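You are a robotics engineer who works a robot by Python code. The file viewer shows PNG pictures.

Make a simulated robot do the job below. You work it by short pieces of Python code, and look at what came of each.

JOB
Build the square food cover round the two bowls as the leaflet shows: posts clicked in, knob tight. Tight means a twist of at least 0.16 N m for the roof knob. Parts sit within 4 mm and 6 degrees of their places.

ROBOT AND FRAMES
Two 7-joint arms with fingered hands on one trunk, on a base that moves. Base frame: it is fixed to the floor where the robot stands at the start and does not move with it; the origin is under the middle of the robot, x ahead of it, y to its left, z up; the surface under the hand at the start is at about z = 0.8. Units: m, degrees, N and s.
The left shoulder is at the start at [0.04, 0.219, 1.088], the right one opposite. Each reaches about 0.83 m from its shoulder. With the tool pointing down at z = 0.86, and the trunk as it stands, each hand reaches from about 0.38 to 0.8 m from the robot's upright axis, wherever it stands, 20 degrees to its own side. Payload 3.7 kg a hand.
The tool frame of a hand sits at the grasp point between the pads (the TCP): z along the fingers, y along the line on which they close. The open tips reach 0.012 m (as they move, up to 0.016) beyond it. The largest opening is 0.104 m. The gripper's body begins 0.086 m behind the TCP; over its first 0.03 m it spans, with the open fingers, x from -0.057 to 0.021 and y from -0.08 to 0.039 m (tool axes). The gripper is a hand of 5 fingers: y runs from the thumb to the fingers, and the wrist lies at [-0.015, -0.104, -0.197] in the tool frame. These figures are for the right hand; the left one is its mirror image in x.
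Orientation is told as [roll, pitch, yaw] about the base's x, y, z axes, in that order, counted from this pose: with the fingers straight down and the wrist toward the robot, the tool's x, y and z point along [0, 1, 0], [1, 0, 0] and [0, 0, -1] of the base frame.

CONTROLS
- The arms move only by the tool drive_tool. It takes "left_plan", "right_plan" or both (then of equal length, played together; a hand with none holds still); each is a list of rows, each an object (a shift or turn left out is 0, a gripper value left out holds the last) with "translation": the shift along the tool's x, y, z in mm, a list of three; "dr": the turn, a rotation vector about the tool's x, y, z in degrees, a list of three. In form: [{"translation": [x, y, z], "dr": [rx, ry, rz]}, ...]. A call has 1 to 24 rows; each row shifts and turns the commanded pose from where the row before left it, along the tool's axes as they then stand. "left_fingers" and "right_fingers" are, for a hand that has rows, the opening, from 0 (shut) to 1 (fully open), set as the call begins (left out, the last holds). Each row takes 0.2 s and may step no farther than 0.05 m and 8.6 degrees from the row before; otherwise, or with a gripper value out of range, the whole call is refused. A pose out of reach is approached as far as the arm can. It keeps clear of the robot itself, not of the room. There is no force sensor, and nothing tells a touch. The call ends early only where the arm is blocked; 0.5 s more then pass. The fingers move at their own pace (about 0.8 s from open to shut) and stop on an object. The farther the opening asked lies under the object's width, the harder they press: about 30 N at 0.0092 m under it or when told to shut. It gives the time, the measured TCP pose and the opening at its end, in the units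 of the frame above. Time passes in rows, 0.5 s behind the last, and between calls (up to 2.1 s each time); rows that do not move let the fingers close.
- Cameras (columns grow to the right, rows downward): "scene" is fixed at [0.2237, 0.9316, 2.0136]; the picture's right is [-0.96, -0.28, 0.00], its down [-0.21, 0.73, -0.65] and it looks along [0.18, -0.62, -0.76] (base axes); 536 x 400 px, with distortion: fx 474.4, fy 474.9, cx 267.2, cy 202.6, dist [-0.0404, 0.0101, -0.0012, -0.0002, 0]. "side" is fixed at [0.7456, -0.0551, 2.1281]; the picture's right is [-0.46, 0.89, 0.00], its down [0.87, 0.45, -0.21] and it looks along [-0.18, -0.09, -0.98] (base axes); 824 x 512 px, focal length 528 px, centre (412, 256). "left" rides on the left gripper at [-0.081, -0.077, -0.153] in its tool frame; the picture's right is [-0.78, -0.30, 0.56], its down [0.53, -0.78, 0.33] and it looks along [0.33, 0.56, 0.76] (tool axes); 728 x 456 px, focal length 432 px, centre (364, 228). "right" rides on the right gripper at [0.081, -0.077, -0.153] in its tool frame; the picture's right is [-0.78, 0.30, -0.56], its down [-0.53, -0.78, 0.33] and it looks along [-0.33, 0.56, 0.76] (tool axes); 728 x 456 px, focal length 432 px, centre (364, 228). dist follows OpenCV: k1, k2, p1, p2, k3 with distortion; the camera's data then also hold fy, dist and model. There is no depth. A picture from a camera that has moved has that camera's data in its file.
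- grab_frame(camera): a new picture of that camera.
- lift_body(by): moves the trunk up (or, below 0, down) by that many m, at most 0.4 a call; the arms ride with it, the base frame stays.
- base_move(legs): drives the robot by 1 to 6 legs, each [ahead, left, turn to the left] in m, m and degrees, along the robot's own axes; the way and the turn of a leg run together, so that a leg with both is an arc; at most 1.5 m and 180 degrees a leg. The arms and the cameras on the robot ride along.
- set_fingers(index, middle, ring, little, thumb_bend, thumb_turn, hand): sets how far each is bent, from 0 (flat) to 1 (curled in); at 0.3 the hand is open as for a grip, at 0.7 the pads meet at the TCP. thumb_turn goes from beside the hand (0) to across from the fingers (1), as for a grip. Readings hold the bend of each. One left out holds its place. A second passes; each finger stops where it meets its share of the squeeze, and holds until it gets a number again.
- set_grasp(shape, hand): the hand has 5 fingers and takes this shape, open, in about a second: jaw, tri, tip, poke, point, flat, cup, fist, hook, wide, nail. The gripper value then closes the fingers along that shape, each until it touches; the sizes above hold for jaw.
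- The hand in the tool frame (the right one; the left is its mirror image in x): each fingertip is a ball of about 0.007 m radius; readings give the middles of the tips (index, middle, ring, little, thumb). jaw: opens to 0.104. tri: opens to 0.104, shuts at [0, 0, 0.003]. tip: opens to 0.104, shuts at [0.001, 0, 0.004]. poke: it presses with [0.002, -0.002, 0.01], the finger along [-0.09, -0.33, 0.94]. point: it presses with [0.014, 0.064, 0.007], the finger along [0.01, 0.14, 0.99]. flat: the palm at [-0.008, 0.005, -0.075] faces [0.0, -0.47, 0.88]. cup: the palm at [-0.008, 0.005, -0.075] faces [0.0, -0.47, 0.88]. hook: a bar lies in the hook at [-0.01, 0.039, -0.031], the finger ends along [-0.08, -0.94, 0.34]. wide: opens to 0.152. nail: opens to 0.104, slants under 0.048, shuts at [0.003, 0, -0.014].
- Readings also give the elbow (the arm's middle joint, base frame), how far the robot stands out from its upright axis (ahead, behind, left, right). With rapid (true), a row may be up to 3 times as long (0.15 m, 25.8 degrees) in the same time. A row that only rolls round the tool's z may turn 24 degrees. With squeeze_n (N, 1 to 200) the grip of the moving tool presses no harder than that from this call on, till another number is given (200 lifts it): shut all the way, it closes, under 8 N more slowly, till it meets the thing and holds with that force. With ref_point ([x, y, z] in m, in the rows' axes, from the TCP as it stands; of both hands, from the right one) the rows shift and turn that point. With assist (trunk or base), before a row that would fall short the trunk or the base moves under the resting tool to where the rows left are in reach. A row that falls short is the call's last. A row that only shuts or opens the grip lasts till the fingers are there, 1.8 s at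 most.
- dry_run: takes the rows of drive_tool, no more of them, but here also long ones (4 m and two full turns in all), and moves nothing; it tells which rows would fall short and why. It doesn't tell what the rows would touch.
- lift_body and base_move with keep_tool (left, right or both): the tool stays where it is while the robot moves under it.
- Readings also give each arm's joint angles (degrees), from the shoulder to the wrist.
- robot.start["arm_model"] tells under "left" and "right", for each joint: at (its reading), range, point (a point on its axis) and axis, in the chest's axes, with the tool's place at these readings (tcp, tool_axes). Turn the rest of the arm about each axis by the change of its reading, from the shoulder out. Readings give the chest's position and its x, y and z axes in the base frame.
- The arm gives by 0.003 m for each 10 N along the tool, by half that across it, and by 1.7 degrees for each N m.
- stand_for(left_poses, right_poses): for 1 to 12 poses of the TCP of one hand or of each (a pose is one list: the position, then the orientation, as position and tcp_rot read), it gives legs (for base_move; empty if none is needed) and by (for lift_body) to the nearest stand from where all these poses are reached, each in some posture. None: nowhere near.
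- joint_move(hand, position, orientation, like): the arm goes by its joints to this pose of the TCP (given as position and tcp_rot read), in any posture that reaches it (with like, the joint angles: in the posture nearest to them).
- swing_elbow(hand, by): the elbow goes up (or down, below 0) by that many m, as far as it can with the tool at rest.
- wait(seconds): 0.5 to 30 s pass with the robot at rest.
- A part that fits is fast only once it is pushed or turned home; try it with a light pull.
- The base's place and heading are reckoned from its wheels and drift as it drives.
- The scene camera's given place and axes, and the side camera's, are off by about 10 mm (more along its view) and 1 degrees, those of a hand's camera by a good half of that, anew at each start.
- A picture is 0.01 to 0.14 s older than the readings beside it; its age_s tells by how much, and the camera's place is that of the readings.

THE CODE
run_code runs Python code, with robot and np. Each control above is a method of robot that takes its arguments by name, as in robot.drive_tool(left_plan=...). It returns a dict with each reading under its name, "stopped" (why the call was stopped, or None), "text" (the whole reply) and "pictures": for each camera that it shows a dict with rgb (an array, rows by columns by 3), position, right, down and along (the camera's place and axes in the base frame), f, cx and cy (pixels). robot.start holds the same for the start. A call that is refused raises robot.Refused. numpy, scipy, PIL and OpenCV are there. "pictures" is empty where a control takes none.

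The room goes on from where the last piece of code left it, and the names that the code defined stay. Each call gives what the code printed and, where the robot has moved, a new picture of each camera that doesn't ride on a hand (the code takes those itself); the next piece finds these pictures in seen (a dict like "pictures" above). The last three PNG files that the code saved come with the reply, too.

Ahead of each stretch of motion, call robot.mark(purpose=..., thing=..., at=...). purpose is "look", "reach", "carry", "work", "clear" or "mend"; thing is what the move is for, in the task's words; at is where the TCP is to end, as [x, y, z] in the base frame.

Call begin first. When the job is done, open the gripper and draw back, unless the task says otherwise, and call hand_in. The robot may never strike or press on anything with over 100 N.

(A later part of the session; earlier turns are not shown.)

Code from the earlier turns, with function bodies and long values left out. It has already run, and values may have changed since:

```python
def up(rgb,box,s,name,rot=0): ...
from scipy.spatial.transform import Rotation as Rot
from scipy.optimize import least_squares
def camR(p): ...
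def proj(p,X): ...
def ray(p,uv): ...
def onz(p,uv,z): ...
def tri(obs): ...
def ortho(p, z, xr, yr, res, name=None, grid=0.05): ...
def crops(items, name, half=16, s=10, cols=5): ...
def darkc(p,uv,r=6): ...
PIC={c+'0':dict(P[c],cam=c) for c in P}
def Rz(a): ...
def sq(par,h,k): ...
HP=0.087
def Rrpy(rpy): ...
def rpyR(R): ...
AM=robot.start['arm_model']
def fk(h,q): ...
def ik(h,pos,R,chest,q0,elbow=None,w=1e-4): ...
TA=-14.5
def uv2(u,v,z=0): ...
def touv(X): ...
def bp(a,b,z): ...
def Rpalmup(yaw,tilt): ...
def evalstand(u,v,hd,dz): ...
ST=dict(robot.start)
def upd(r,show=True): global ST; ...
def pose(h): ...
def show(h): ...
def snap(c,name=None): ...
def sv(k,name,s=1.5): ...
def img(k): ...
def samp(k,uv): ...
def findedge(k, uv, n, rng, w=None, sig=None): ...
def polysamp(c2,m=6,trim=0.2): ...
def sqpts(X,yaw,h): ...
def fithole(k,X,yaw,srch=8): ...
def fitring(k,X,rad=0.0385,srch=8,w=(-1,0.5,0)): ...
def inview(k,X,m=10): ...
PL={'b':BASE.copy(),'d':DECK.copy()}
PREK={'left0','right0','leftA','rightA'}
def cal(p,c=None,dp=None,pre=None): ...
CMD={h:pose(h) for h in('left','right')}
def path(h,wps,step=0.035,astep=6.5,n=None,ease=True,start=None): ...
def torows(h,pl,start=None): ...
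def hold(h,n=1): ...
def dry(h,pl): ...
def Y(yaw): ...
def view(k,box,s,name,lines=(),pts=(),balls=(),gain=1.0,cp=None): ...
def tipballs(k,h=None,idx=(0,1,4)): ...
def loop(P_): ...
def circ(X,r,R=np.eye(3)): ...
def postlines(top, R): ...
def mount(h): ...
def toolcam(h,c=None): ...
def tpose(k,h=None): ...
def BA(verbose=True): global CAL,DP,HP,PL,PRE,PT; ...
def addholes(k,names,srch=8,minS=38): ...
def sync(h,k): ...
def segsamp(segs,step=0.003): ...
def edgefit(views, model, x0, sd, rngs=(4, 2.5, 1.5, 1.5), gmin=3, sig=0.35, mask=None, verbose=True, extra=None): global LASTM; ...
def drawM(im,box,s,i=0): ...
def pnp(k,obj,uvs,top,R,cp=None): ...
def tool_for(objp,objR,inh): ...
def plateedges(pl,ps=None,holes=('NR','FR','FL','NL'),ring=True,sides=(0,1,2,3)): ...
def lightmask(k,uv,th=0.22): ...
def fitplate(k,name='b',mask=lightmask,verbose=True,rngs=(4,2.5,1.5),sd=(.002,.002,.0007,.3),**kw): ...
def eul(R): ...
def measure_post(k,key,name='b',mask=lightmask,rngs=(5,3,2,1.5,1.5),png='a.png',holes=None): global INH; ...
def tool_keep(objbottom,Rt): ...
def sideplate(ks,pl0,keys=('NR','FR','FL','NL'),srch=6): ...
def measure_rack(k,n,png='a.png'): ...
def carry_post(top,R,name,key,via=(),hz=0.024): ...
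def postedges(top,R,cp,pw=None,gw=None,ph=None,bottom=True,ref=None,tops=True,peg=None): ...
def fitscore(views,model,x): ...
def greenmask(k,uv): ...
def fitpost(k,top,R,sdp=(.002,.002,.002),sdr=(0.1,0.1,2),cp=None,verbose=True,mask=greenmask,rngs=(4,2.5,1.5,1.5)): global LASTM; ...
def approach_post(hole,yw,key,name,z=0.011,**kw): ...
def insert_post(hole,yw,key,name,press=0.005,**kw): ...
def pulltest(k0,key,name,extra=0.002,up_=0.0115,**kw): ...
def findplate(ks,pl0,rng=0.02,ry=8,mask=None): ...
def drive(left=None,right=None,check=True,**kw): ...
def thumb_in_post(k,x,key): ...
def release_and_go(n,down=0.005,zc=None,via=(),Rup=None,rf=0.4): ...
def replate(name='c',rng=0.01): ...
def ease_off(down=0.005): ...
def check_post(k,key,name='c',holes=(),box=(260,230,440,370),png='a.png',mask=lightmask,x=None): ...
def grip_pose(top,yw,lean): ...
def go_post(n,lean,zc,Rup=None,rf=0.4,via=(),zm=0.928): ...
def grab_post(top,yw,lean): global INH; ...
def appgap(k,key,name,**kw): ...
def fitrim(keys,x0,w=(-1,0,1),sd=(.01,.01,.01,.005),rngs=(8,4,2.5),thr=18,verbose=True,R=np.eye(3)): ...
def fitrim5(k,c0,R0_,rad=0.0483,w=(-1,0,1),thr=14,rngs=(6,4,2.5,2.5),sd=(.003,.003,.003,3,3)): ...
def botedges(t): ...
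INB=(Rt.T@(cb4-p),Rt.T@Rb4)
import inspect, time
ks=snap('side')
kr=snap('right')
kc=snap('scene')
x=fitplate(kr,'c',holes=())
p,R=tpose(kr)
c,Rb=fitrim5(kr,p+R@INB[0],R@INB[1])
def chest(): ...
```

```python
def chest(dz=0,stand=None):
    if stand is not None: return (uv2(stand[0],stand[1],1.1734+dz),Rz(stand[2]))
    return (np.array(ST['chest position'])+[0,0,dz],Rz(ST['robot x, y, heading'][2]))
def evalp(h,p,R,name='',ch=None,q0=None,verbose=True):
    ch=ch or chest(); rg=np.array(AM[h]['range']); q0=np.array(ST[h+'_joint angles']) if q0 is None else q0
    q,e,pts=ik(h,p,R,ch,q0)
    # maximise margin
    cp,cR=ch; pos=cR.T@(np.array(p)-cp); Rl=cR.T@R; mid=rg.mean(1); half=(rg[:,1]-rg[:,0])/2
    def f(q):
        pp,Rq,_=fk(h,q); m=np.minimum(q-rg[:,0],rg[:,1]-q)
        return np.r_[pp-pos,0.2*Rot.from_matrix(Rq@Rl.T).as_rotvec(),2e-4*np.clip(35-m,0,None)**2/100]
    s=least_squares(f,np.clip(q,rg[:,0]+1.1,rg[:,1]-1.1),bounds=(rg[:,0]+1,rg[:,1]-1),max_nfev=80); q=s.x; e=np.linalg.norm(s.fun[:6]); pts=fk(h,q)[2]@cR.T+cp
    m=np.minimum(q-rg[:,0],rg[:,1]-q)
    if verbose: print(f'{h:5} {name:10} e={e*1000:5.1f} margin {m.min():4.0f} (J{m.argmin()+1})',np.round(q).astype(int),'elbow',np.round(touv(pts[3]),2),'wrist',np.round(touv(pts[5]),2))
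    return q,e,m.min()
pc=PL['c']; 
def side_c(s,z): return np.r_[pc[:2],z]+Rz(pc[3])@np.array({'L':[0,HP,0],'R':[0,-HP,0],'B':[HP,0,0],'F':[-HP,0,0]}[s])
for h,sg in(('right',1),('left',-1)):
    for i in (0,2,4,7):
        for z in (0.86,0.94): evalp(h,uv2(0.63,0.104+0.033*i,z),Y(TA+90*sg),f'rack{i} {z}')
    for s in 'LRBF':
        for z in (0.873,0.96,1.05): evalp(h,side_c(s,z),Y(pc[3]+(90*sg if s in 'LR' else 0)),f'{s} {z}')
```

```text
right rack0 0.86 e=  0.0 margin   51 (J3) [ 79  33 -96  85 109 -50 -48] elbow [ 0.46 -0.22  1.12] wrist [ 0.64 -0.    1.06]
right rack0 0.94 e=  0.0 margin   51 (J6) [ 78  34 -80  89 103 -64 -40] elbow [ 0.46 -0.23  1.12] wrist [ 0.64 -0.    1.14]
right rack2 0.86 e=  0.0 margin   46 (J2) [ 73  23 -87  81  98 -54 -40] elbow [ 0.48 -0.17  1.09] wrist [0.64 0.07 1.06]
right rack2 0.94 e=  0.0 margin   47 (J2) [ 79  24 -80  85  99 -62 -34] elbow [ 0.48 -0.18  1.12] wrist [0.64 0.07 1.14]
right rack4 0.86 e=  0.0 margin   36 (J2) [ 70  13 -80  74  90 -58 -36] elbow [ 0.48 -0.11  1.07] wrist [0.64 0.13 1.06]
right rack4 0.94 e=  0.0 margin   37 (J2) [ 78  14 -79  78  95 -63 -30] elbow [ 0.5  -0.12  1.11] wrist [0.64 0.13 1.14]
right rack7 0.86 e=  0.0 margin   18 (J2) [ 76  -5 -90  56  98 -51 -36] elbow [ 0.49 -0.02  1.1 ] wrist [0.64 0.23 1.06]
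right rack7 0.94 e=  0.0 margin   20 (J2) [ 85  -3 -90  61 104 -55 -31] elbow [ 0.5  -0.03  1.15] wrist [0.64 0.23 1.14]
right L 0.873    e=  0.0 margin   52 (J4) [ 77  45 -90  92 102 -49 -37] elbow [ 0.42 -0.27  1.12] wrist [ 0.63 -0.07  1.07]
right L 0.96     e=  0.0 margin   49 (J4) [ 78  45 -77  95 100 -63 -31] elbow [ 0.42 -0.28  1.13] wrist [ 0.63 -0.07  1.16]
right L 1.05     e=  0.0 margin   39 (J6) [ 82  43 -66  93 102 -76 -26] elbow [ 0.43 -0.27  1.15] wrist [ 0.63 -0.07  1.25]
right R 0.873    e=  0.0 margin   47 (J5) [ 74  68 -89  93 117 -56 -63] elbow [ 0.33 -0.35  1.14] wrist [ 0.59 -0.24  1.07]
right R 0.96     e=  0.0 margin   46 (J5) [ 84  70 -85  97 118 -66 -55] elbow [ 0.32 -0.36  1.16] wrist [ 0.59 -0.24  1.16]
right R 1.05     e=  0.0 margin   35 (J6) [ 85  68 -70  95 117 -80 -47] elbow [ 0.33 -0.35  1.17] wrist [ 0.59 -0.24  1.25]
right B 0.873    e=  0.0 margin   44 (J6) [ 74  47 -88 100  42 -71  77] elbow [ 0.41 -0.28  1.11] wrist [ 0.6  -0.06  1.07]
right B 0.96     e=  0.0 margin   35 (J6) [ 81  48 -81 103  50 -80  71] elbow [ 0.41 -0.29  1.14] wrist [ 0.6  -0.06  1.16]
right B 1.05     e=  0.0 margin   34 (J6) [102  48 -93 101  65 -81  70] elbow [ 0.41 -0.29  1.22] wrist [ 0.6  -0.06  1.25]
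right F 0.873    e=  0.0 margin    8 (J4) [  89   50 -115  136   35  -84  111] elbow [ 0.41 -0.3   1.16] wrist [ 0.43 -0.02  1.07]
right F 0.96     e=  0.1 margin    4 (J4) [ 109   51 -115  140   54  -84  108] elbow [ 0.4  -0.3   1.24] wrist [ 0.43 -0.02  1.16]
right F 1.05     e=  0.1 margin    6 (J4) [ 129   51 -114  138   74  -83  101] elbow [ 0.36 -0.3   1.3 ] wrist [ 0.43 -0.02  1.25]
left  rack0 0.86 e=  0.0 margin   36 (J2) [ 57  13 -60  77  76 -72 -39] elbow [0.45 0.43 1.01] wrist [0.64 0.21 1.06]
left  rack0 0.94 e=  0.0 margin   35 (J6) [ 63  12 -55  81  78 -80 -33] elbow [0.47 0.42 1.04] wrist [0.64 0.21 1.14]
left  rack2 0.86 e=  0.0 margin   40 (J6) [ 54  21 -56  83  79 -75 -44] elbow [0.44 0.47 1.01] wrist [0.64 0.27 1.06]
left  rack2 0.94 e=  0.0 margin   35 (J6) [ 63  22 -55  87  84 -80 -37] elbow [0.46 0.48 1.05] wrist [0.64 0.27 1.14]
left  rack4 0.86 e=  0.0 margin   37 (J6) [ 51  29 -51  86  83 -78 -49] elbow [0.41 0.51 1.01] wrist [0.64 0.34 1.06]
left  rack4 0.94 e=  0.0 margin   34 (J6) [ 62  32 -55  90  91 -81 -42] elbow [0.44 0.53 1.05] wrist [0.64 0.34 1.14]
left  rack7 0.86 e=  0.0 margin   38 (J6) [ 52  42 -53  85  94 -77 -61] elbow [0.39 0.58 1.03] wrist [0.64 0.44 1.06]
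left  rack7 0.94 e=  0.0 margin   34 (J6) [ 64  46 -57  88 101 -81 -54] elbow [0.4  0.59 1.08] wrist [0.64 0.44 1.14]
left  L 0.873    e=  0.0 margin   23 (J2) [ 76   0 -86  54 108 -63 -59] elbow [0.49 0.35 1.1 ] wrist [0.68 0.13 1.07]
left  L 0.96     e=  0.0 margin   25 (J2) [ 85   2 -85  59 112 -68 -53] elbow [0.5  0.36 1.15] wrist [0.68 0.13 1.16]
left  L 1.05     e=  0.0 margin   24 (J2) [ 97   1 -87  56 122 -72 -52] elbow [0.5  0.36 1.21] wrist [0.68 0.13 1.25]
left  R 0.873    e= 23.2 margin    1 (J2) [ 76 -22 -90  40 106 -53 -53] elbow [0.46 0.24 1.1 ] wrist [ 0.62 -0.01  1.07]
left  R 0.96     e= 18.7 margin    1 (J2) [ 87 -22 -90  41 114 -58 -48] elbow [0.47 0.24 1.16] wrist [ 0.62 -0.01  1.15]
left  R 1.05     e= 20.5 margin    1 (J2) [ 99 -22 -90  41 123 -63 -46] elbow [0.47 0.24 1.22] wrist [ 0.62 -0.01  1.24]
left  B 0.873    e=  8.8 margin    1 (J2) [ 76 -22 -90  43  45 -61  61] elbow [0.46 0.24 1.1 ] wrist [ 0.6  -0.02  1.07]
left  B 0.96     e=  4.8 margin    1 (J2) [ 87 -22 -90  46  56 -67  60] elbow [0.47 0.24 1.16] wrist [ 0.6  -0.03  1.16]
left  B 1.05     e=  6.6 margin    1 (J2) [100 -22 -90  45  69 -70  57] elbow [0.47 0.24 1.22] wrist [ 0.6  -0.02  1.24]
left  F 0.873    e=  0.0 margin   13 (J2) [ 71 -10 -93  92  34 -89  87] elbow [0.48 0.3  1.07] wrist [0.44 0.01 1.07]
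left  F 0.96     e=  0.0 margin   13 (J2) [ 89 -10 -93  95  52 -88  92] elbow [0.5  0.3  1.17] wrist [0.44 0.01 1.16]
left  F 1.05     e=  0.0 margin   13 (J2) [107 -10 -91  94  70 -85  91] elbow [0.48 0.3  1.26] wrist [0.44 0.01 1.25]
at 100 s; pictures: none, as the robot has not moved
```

```python
p,R=CMD['right']
robot.mark(purpose='clear',thing='blue bowl',at=list(p+[0,0,0.075]))
drive(right=[(p+[0,0,0.0015],R),(p+[0,0,0.003],R)],rf=0.80)
k=snap('right'); x=fitplate(k,'c',holes=())
c2,Rb2=fitrim5(k,c,Rb); print((c2-x[:3])*1000,eul(Rb2)); show('right')
view(k,(150,120,520,456),3,'a.png',lines=[circ(c2,0.0483,Rb2),(circ(x[:3],0.0385),(255,255,0,200))])
for yw in (-14,5,25): evalp('left',uv2(0.555,0.65,0.835),Y(yw),f'red {yw}')
for yw in (-45,-60,-75,-90,-118): evalp('left',np.r_[pc[:2],0.945],Y(yw),f'centre {yw}')
```

```text
right 2 rows; meas-cmd mm [-1.9 -0.3 -1.5] deg [ 0.05 -0.03  0.19] gap 0.1213 elbow [ 0.402 -0.293  1.098]
  fit: n 144 used 53 inl 53 medres px 0.05
  plate [-0.1 -0.3 -0.9] -28.63
  rim5 n 75 med 0.174 sd [0.0001 0.0003 0.0005 0.2095 0.3502]
[ 1.133  -0.7957 39.7869] [-0.33  0.25 21.26]
right t 100.5 pos [ 0.5925 -0.2     0.8492] uv [ 0.6237 -0.0453  0.8492] rpy [-1.5, 2.3, -28.8] gap 0.1213 
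   q [70.4, 48.9, -90.4, 115.4, 36.5, -80.4, 87.7] elbow uv [ 0.4017 -0.2931  1.0979] chest z 1.1743
   bend [0.28, 0.28, 0.3, 0.33, 0.08, 1.0] tips [[7.4, 63.6, -0.7], [-11.7, 62.9, 0.8], [-27.6, 60.2, -2.6], [-43.4, 55.8, -18.0], [-0.4, -67.0, -2.7]]
left  red -14    e=  0.0 margin   43 (J4) [ 55  92 -83 101  71 -26  22] elbow [0.19 0.69 1.17] wrist [0.45 0.66 1.03]
left  red 5      e=  0.0 margin   37 (J4) [ 50  91 -78 107  45 -38  61] elbow [0.2  0.69 1.17] wrist [0.45 0.63 1.03]
left  red 25     e=  0.0 margin   34 (J4) [ 46  87 -72 110  37 -56  85] elbow [0.21 0.69 1.15] wrist [0.46 0.6  1.03]
left  centre -45 e=  0.0 margin   14 (J2) [ 85  -9 -90  77  53 -70  61] elbow [0.5  0.31 1.15] wrist [0.54 0.02 1.14]
left  centre -60 e=  0.0 margin   17 (J2) [ 85  -6 -90  77  61 -61  43] elbow [0.5  0.32 1.15] wrist [0.56 0.03 1.14]
left  centre -75 e=  0.0 margin   18 (J2) [ 85  -5 -90  73  73 -54  21] elbow [0.5  0.33 1.15] wrist [0.58 0.05 1.14]
left  centre -90 e=  0.0 margin   18 (J2) [ 85  -5 -90  67  88 -52  -4] elbow [0.5  0.33 1.15] wrist [0.61 0.05 1.14]
left  centre -118 e=  0.0 margin   11 (J2) [ 86 -12 -90  47 115 -63 -52] elbow [0.49 0.29 1.15] wrist [0.66 0.05 1.14]
at 100 s; pictures: scene, side, a.png
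```

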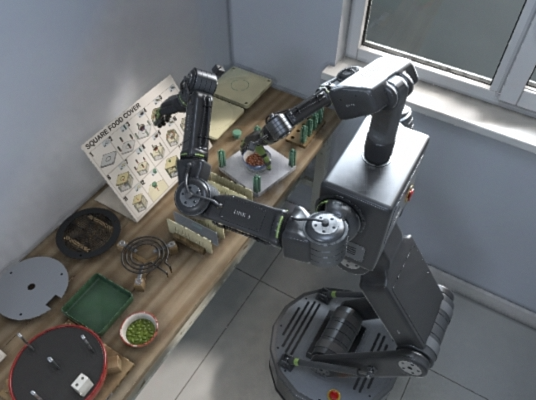

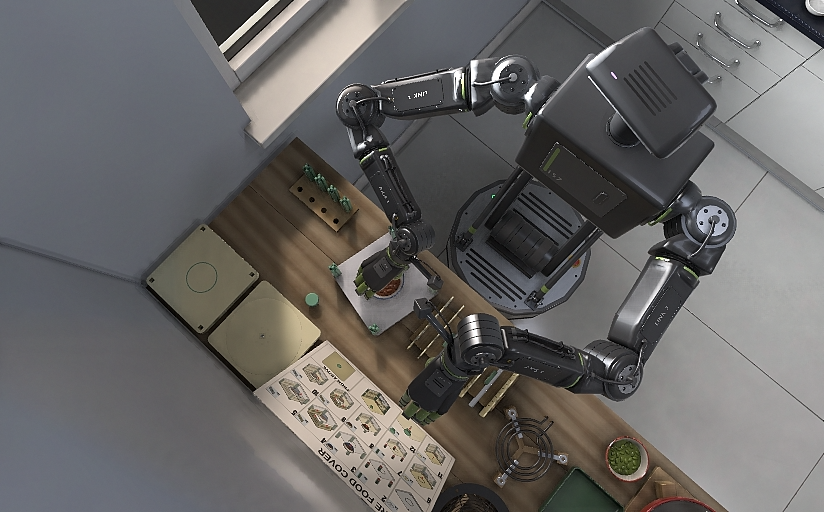

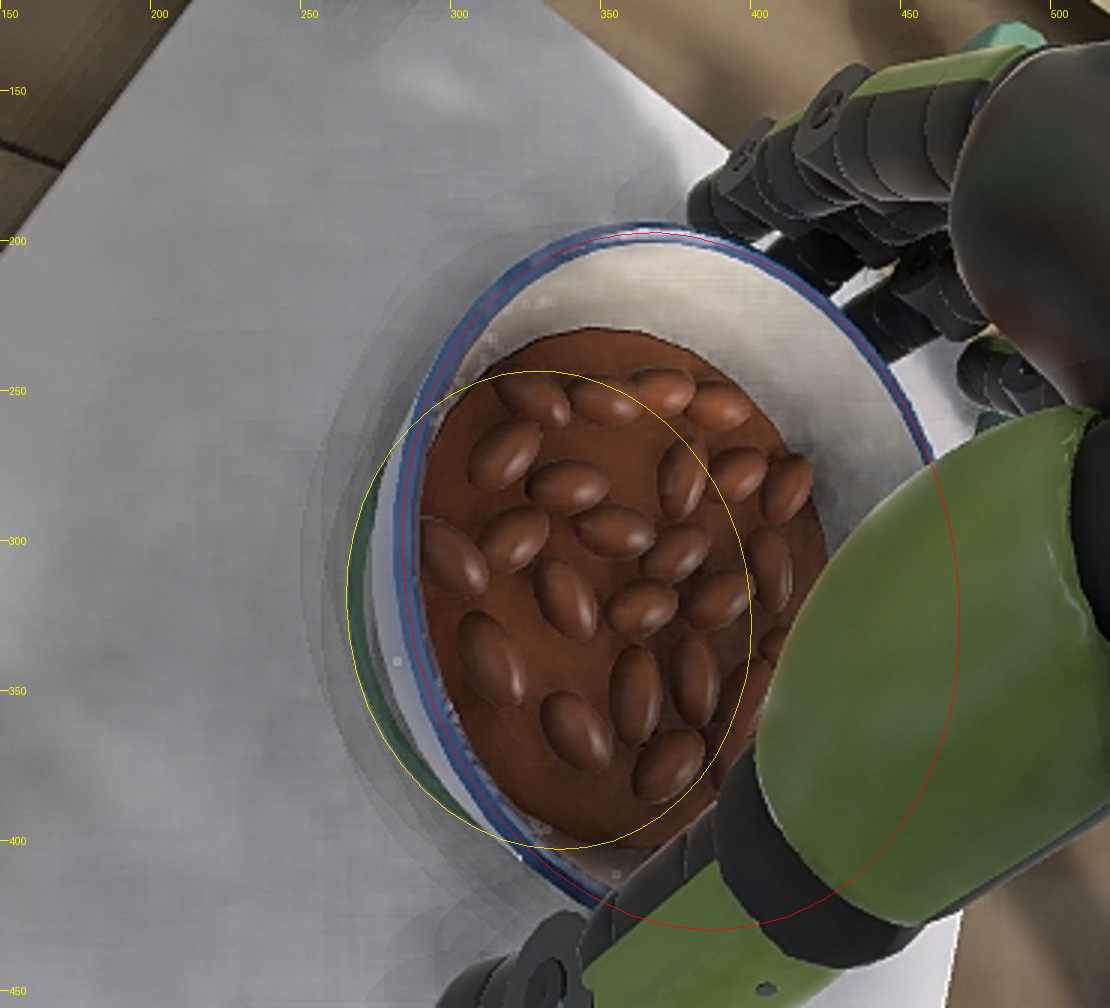

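```python
PL['c']=np.r_[x[:2],0.820,x[3]]
CMD['left']=tpose(snap('left')); print(CMD['left'][0],pose('left')[0])
p,R=CMD['right']
tg=uv2(0.63,0.104,0.925)
robot.mark(purpose='reach',thing='panel',at=list(uv2(0.63,0.104,0.858)))
pl=path('right',[(np.r_[p[:2],0.872],R),(np.r_[p[:2],0.905],R)],n=2,ease=False)
pl+=path('right',[(np.r_[0.85*p[:2]+0.15*tg[:2],0.932],Y(-10)),(tg,Y(TA+90))],start=pl[-1],astep=7.6)
ll=path('left',[(uv2(0.555,0.63,1.0),Y(-14))],n=len(pl))
print(len(pl),max(np.linalg.norm(r['dr']) for r in torows('right',pl)),max(np.linalg.norm(r['translation']) for r in torows('left',ll)))
drive(right=pl,left=ll)
upd(robot.set_grasp(shape='tri',hand='right'))
k=snap('right'); sv(k,'a.png',1.8); ks=snap('side'); up(PIC[ks]['rgb'],(300,200,620,480),4,'b.png'); kl=snap('left'); sv(kl,'c.png',1.5); show('right')
```

```text
[ 0.756  -0.0162  1.1083] [ 0.7568 -0.015   1.1091]
17 7.639713262517924 32.02587398538177
left 17 rows; meas-cmd mm [-2.4  4.3  0.5] deg [ 0.02  0.1  -0.1 ] gap 0.1037 elbow [0.155 0.685 1.213]
right 17 rows; meas-cmd mm [-2.4 -0.1 -1.7] deg [0.24 0.14 0.4 ] gap 0.1226 elbow [ 0.455 -0.23   1.117]
right t 106.0 pos [ 0.6335 -0.0574  0.9233] uv [0.6277 0.103  0.9233] rpy [0.2, -0.2, 75.9] gap 0.0991 
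   q [78.5, 34.8, -81.5, 89.6, 104.3, -62.4, -41.6] elbow uv [ 0.4549 -0.2299  1.1173] chest z 1.1671
   bend [0.3, 0.3, 0.92, 0.93, 0.34, 0.97] tips [[9.4, 59.7, 2.7], [-8.8, 58.7, 4.3], [-24.8, -7.2, -49.6], [-36.5, -8.6, -55.6], [0.0, -60.2, 2.5]]
at 106 s; pictures: scene, side, a.png, b.png, c.png
```

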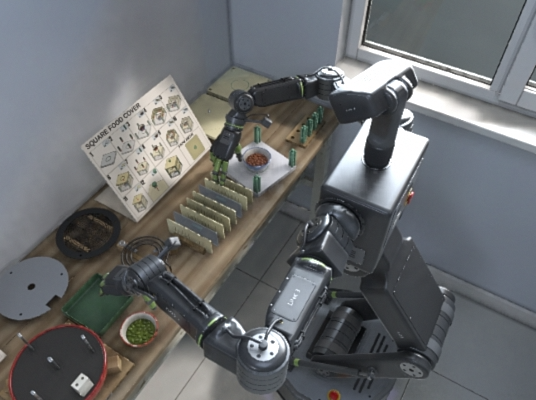

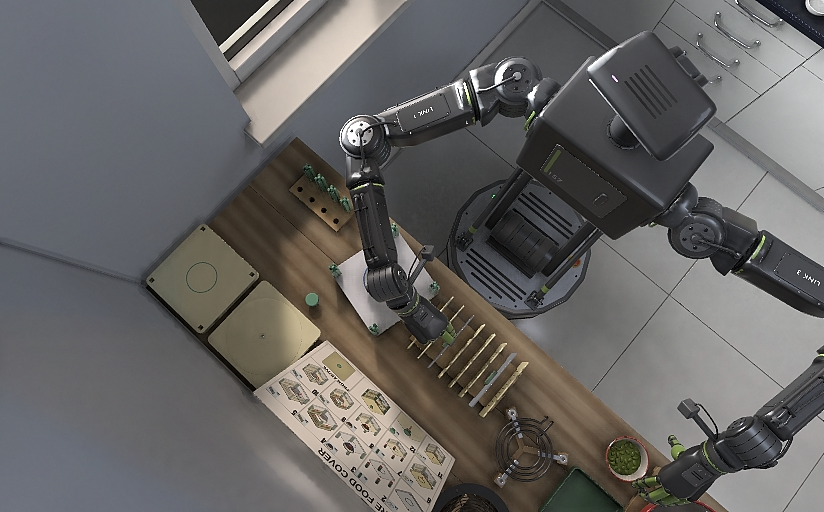

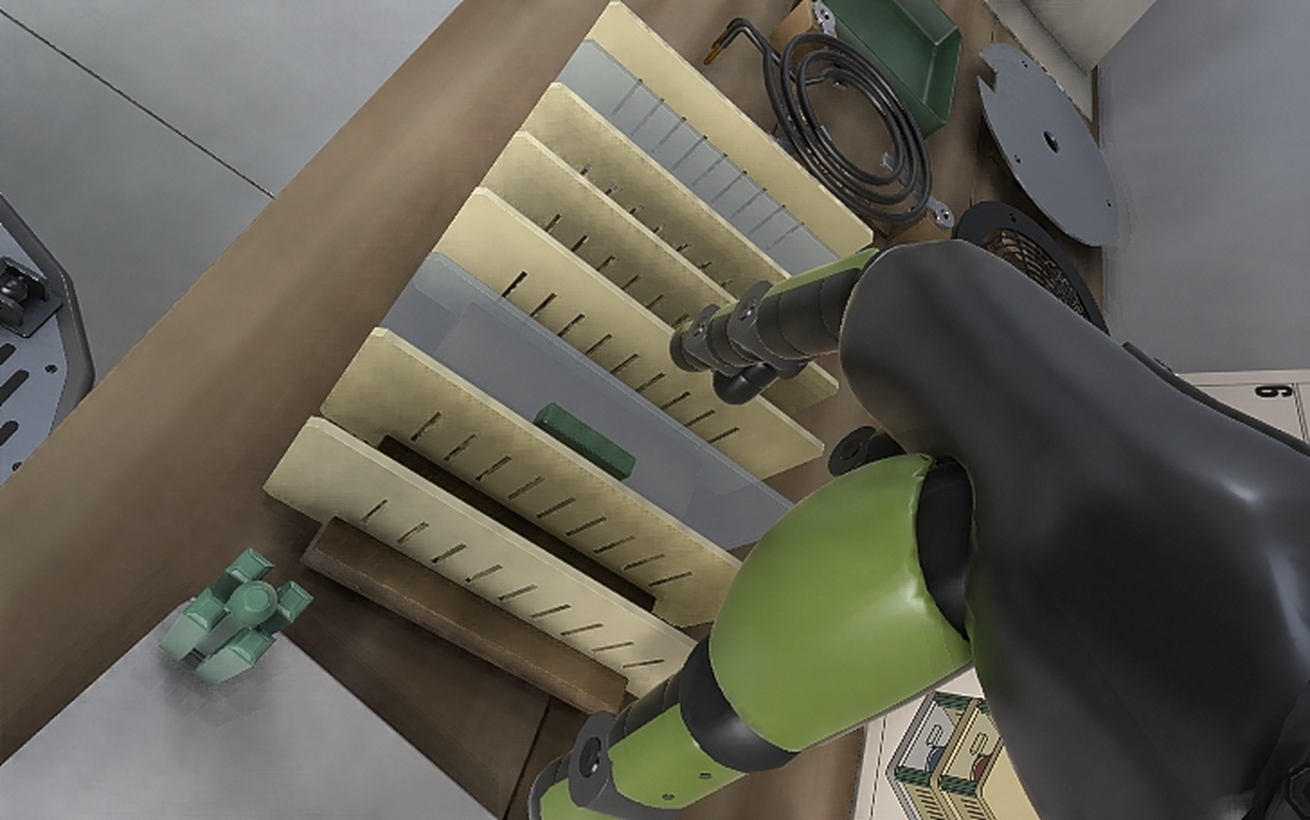

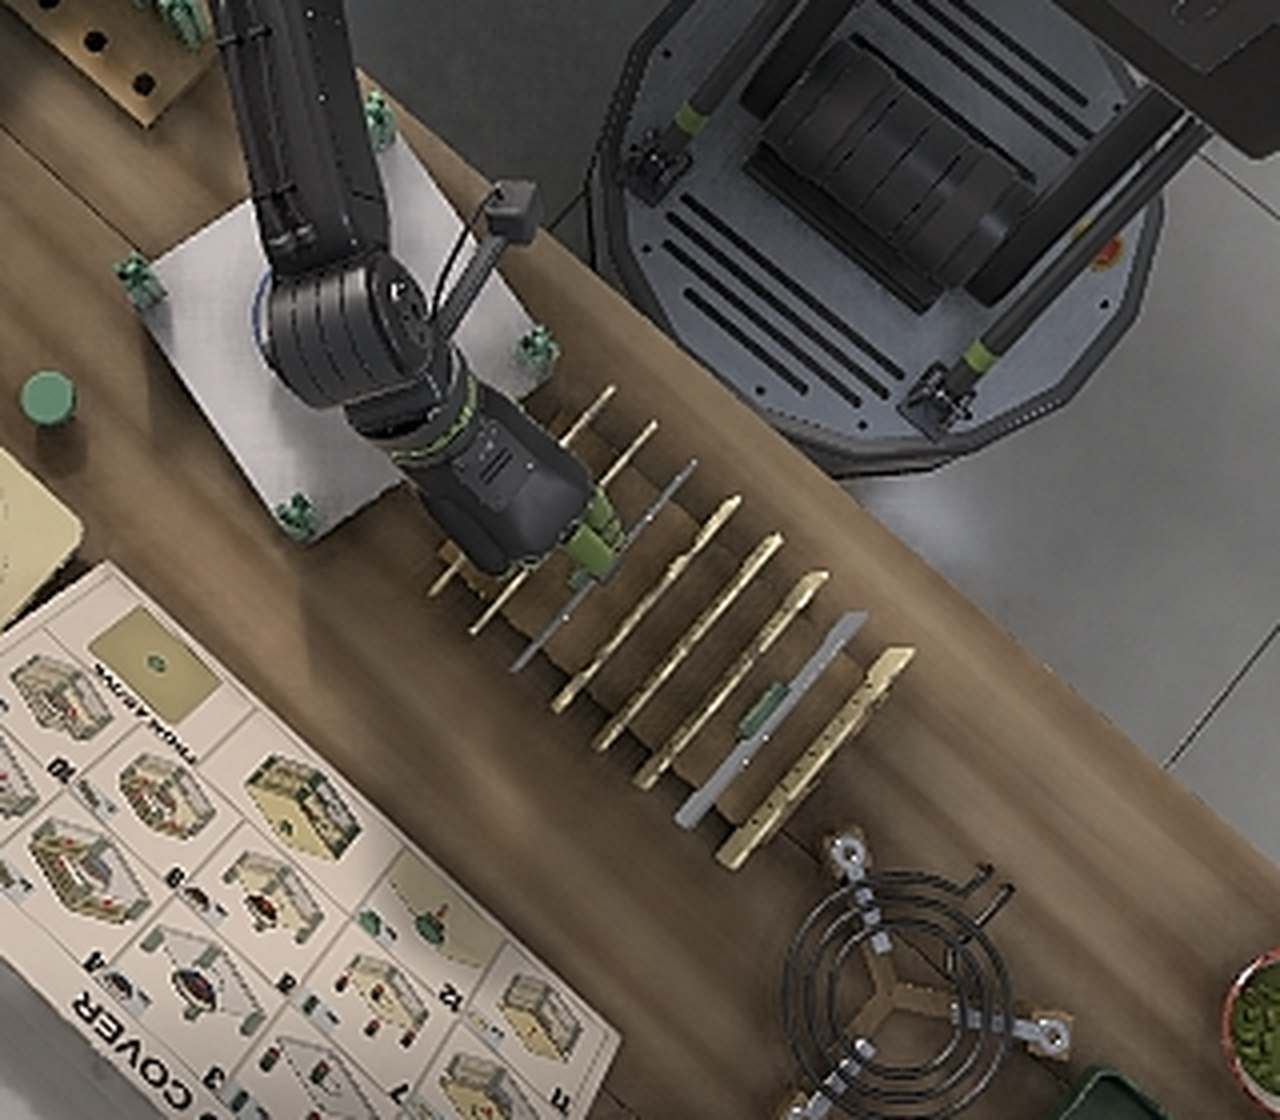

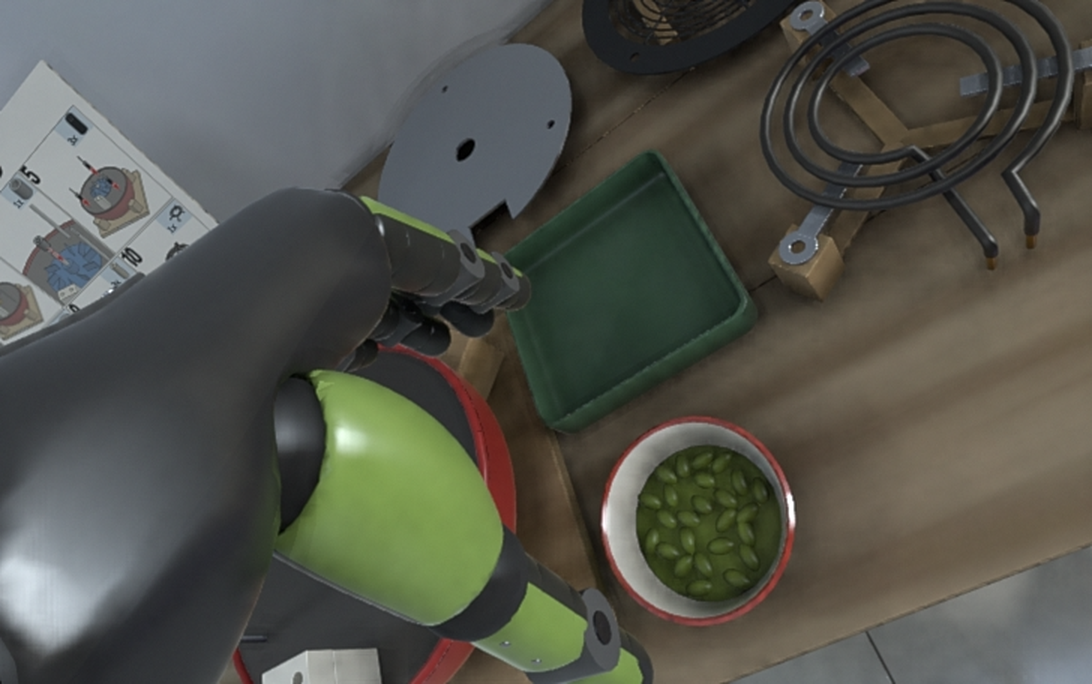

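```python
kP=k; ksP=ks; klR=kl
view(k,(135,170,265,310),8,'a.png'); view(k,(180,220,420,400),5.5,'b.png'); view(k,(380,150,480,320),6,'c.png')
```

```text
at 106 s; pictures: a.png, b.png, c.png
```

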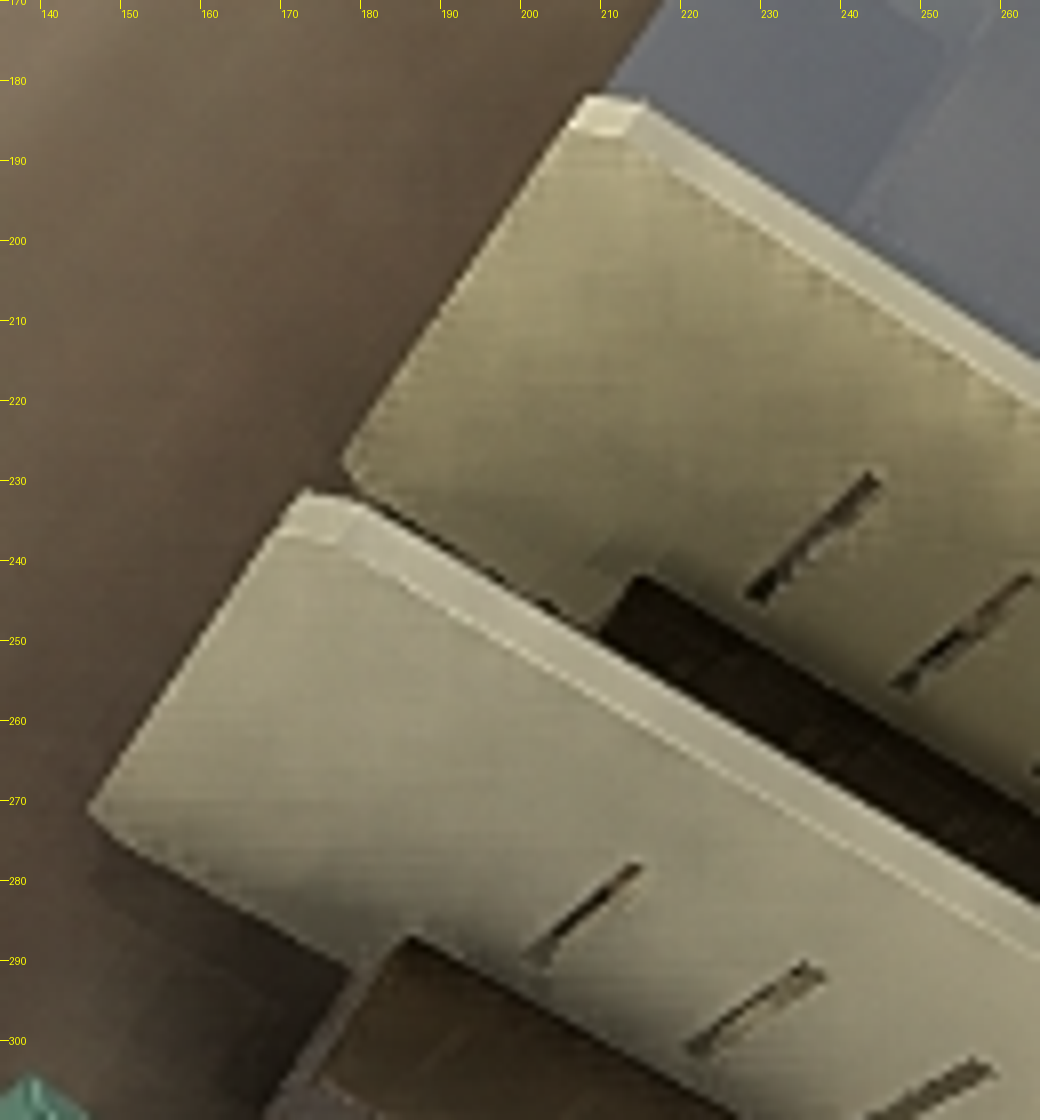

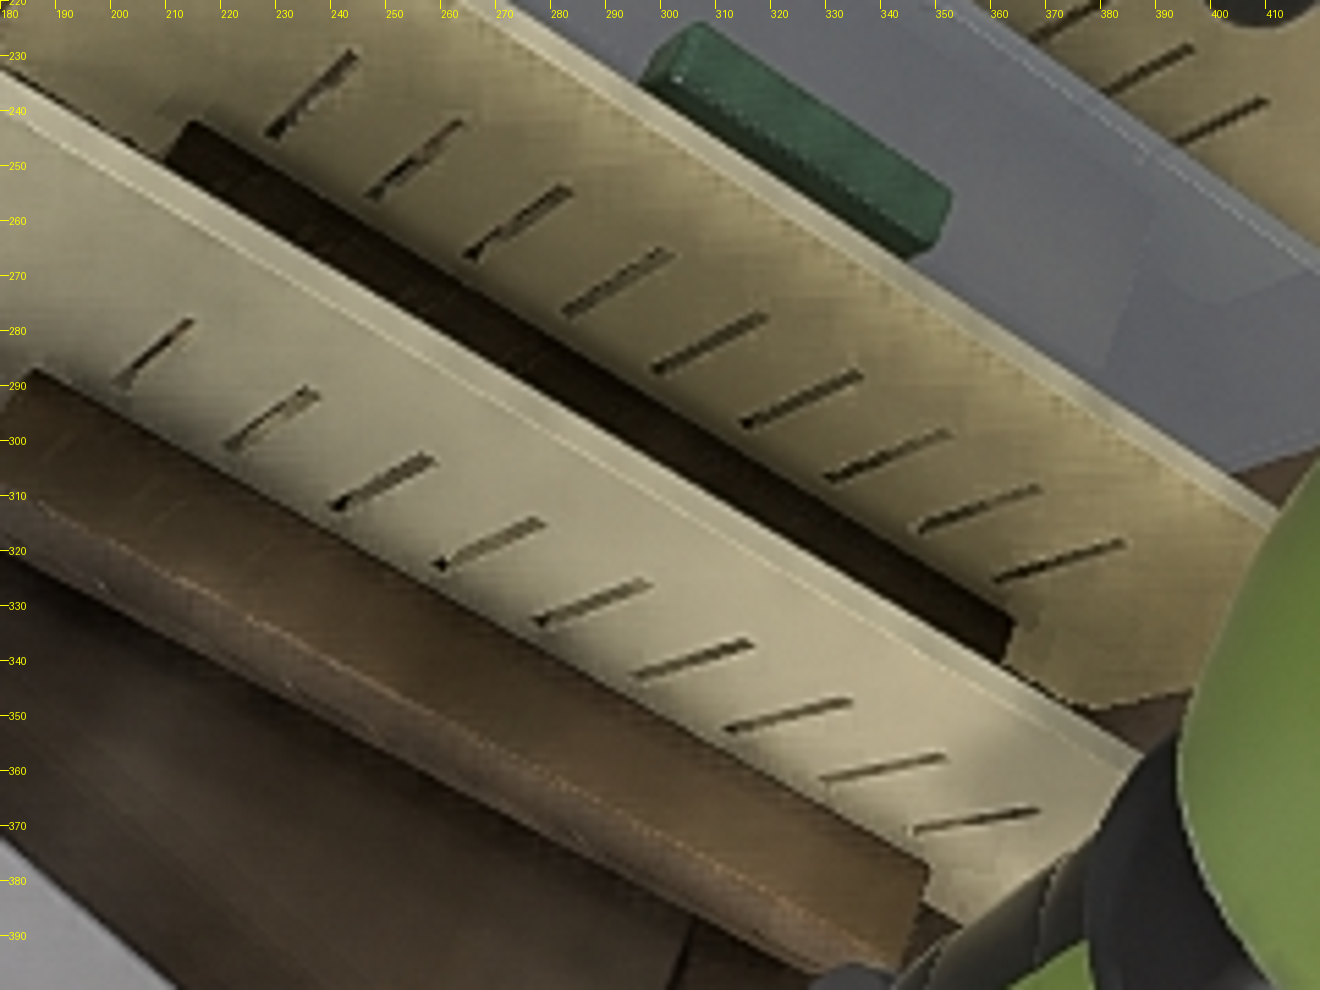

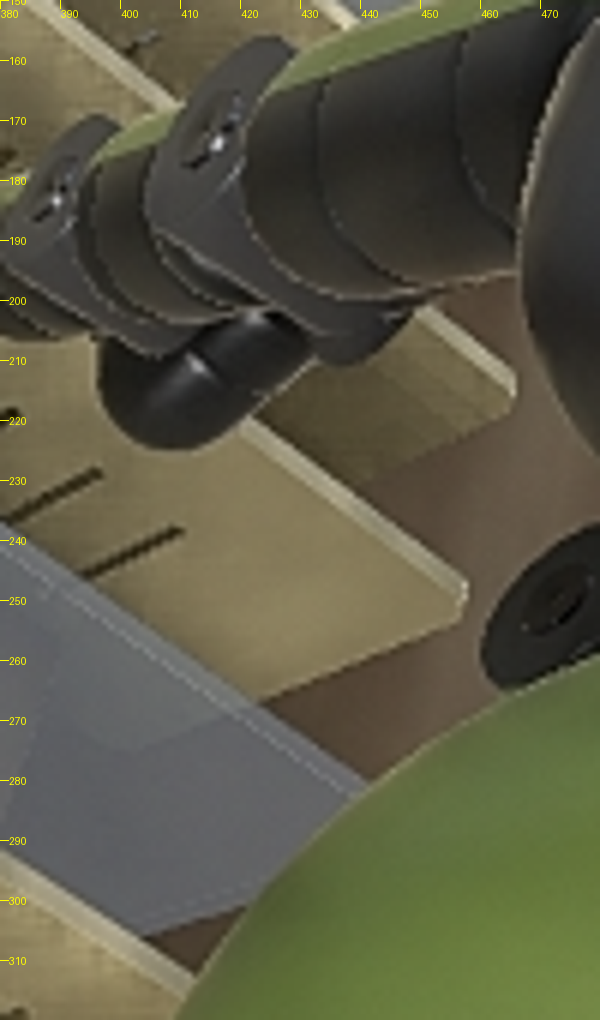

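```python
cp=cal(PIC[kP])
# which earlier right-camera pictures see panel 1?
c0=uv2(0.63,0.104,0.84); good=[]
for kk,p_ in PIC.items():
    if p_['cam']!='right' or kk in PREK: continue
    c_=cal(p_); U=proj(c_,np.array([uv2(u,0.104,z) for u in (0.55,0.63,0.71) for z in (0.81,0.87)]))
    n=((U[:,0]>0)&(U[:,0]<728)&(U[:,1]>0)&(U[:,1]<456)).sum()
    if n>=3: good.append((kk,int(n),touv(c_['position']).round(3).tolist()))
print(good)
def bpv(cp,uv,v): 
    d=touv(ray(cp,uv)); o=touv(cp['position']); return o+d*(v-o[1])/d[1]
for uv in [(169.5,237),(177,238),(146,271),(150,275.5),(214.5,278),(202,290),(297,325.5),(278,333.3),(368.5,367.3),(346,371)]: print(uv,bpv(cp,uv,0.1025))
```

```text
[('right58', 6, [0.511, 0.171, 1.039]), ('right59', 6, [0.5, 0.171, 1.025]), ('right60', 6, [0.491, 0.166, 1.012]), ('right61', 6, [0.491, 0.165, 1.017]), ('right80', 6, [0.547, 0.021, 1.078])]
(169.5, 237) [0.5452 0.1025 0.8758]
(177, 238) [0.5481 0.1025 0.8792]
(146, 271) [0.5449 0.1025 0.815 ]
(150, 275.5) [0.5481 0.1025 0.8112]
(214.5, 278) [0.5742 0.1025 0.8585]
(202, 290) [0.5749 0.1025 0.8328]
(297, 325.5) [0.626  0.1025 0.8574]
(278, 333.3) [0.6266 0.1025 0.8304]
(368.5, 367.3) [0.6788 0.1025 0.8554]
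(346, 371) [0.6789 0.1025 0.8297]
at 106 s; pictures: none, as the robot has not moved
```

```python
PD=dict(L=0.0815,H=0.068,T=0.003,c=0.003,sp=0.013,s0=0.0195,s1=0.046,sw=0.001)
def paneledges(o,R,cp,d=None,ref=None,door=False,zmin=0,slots=True,step=0.004):
    # o: bottom centre, R: x along, y thick, z up
    d=d or PD; L,H,T,c=d['L'],d['H'],d['T']/2,d['c']; o0,R0_=ref or (o,R)
    cc=R0_.T@(cp['position']-o0); sy=np.sign(cc[1]); A=[];D=[];tag=[]
    def seg(a,b,n,t):
        a=np.array(a,float);b=np.array(b,float)
        for s in np.linspace(0,1,n): A.append(a+s*(b-a)); D.append((b-a)/np.linalg.norm(b-a)); tag.append(t)
    m=c+0.002
    seg((-L+m,sy*T,H),(L-m,sy*T,H),30,'top'); seg((-L+m,-sy*T,H),(L-m,-sy*T,H),30,'top2'); seg((-L+m,sy*T,0),(L-m,sy*T,0),40,'bot')
    for s in (-1,1):
        seg((s*L,sy*T,m),(s*L,sy*T,H-m),16,'end')
        if s*cc[0]>0.0815+0.012: seg((s*L,-sy*T,m),(s*L,-sy*T,H-m),12,'end2')
        seg((s*(L-0.35*c),sy*T,0.65*c),(s*(L-0.65*c),sy*T,0.35*c),2,'ch'); seg((s*(L-0.35*c),-sy*T,H-0.65*c),(s*(L-0.65*c),-sy*T,H-0.35*c),2,'ch')
    if slots and not door:
        for i in range(-4,5):
            for s in(-1,1): seg((i*d['sp']+s*d['sw'],sy*T,d['s0']+0.002),(i*d['sp']+s*d['sw'],sy*T,d['s1']-0.002),4,'slot')
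    A=np.array(A); return o+A@R.T,np.array(D)@R.T,np.array(tag),A
def panellines(o,R,d=None,door=False):
    d=d or PD; L,H,T,c=d['L'],d['H'],d['T']/2,d['c']; out=[]
    P_=np.array([(-L+c,0),(L-c,0),(L,c),(L,H-c),(L-c,H),(-L+c,H),(-L,H-c),(-L,c)])
    for s in(-1,1): out.append(loop(o+np.c_[P_[:,0],np.full(8,s*T),P_[:,1]]@R.T))
    if not door:
        for i in range(-4,5): out.append(o+np.array([(i*d['sp'],0,d['s0']),(i*d['sp'],0,d['s1'])])@R.T)
    return out
def beigemask(k,uv):
    ok=np.zeros(len(uv),bool)
    for o in [(2.5,0),(-2.5,0),(0,2.5),(0,-2.5)]:
        V=samp(k,uv+o)+1e-3; r,g,b=V.T; ok|=(r>85)&(g/r>0.9)&(g/r<1.02)&(b/r>0.55)&(b/r<0.88)
    return ok
o0=uv2(0.6263,0.104,0.810); R0p=Rz(TA)
a=view('right59',(0,0,728,456),1.8,'a.png',lines=panellines(o0,R0p)); view(kP,(130,210,420,410),4.5,'b.png',lines=panellines(o0,R0p))
```

```text
at 106 s; pictures: a.png, b.png
```

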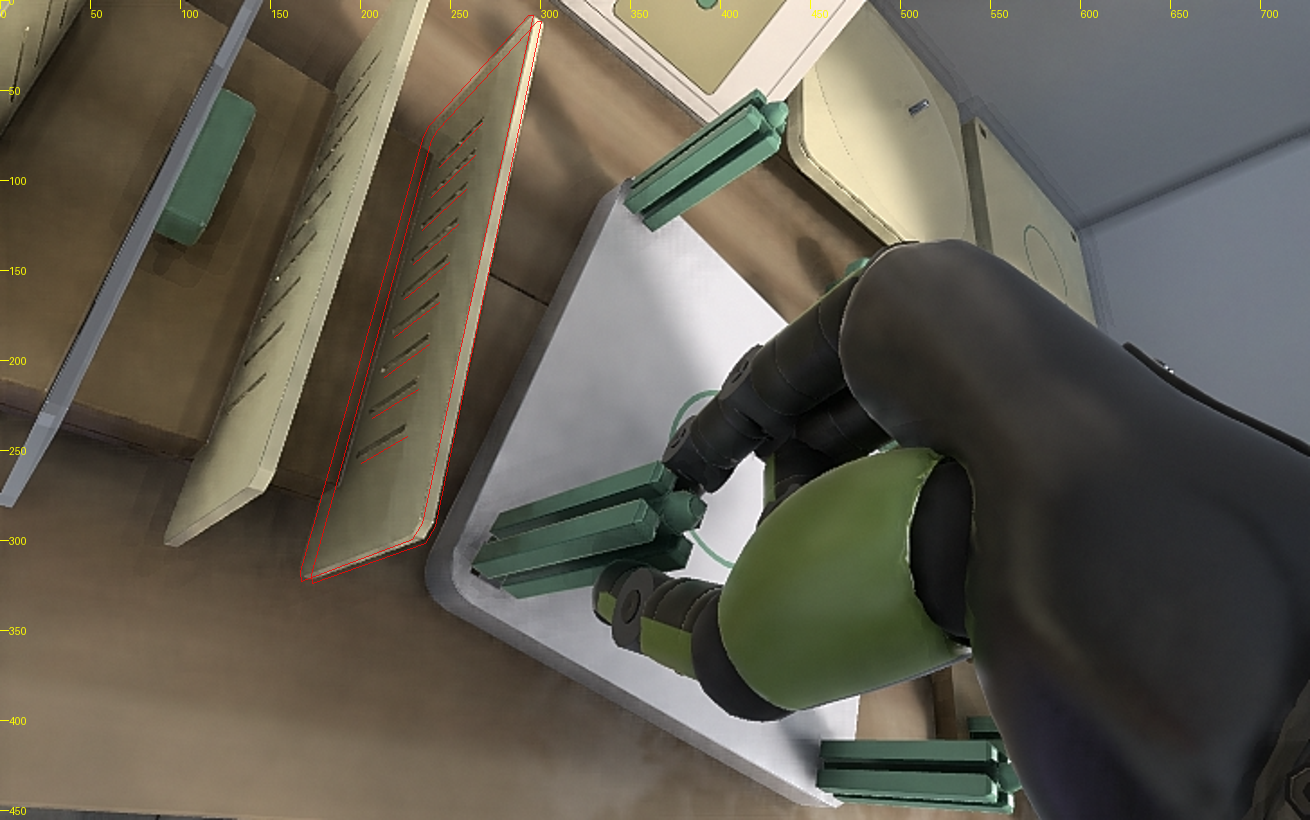

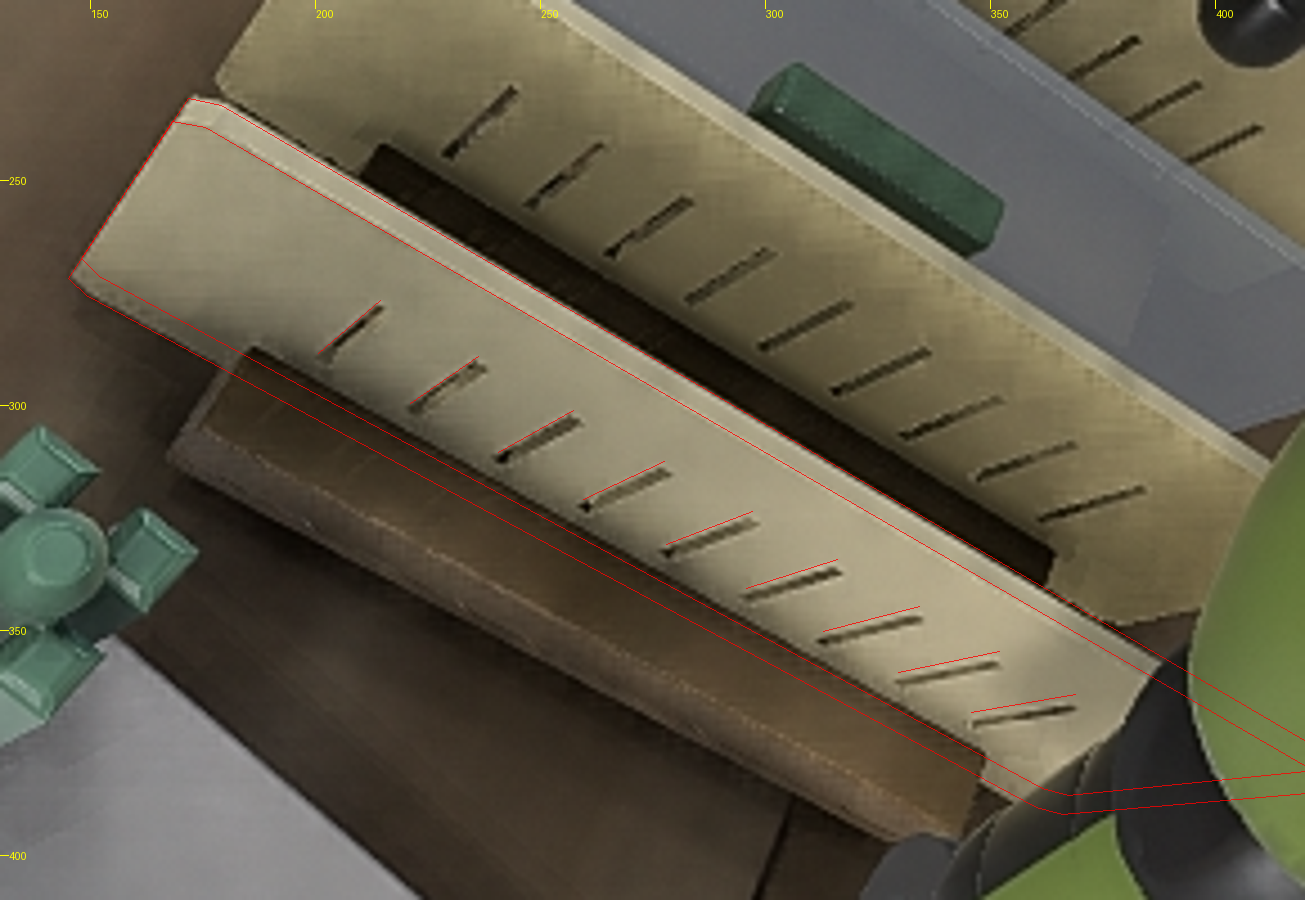

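```python
def rv(x): return Rot.from_rotvec(np.radians(x)).as_matrix()
DK=['L','H','T','c','sp','sw']
def m_(x,k,cp):
    d=dict(PD); 
    for i,n in enumerate(DK): d[n]=PD[n]+x[6+i]
    X,D,tag,A=paneledges(o0+x[:3],rv(x[3:6])@R0p,cp,d,ref=(o0,R0p))
    A0=paneledges(o0,R0p,cp)[3]
    keep=~((tag=='bot')&(np.abs(A0[:,0])<0.068))
    return X[keep],D[keep]
V=[(k_,cal(PIC[k_])) for k_ in (kP,'right58','right59','right60')]
x,cv=edgefit(V,m_,np.zeros(12),[.002]*3+[1]*3+[.001,.001,.0005,.001,.0002,.0005],mask=beigemask,rngs=(2.5,2,1.5,1.5))
print(touv(o0+x[:3]),eul(Rz(-TA)@rv(x[3:6])@R0p),{n:round((PD[n]+x[6+i])*1000,2) for i,n in enumerate(DK)},cv.round(4))
```

```text
fit: n 748 used 585 inl 445 medres px 0.28
[0.626  0.1043 0.8086] [ 0.27 -0.1  -0.45] {'L': np.float64(81.03), 'H': np.float64(69.17), 'T': np.float64(2.83), 'c': np.float64(2.69), 'sp': np.float64(12.91), 'sw': np.float64(0.0)} [0.     0.     0.0004 0.0508 0.0493 0.0184 0.0001 0.0004 0.     0.0002 0.     0.    ]
at 106 s; pictures: none, as the robot has not moved
```

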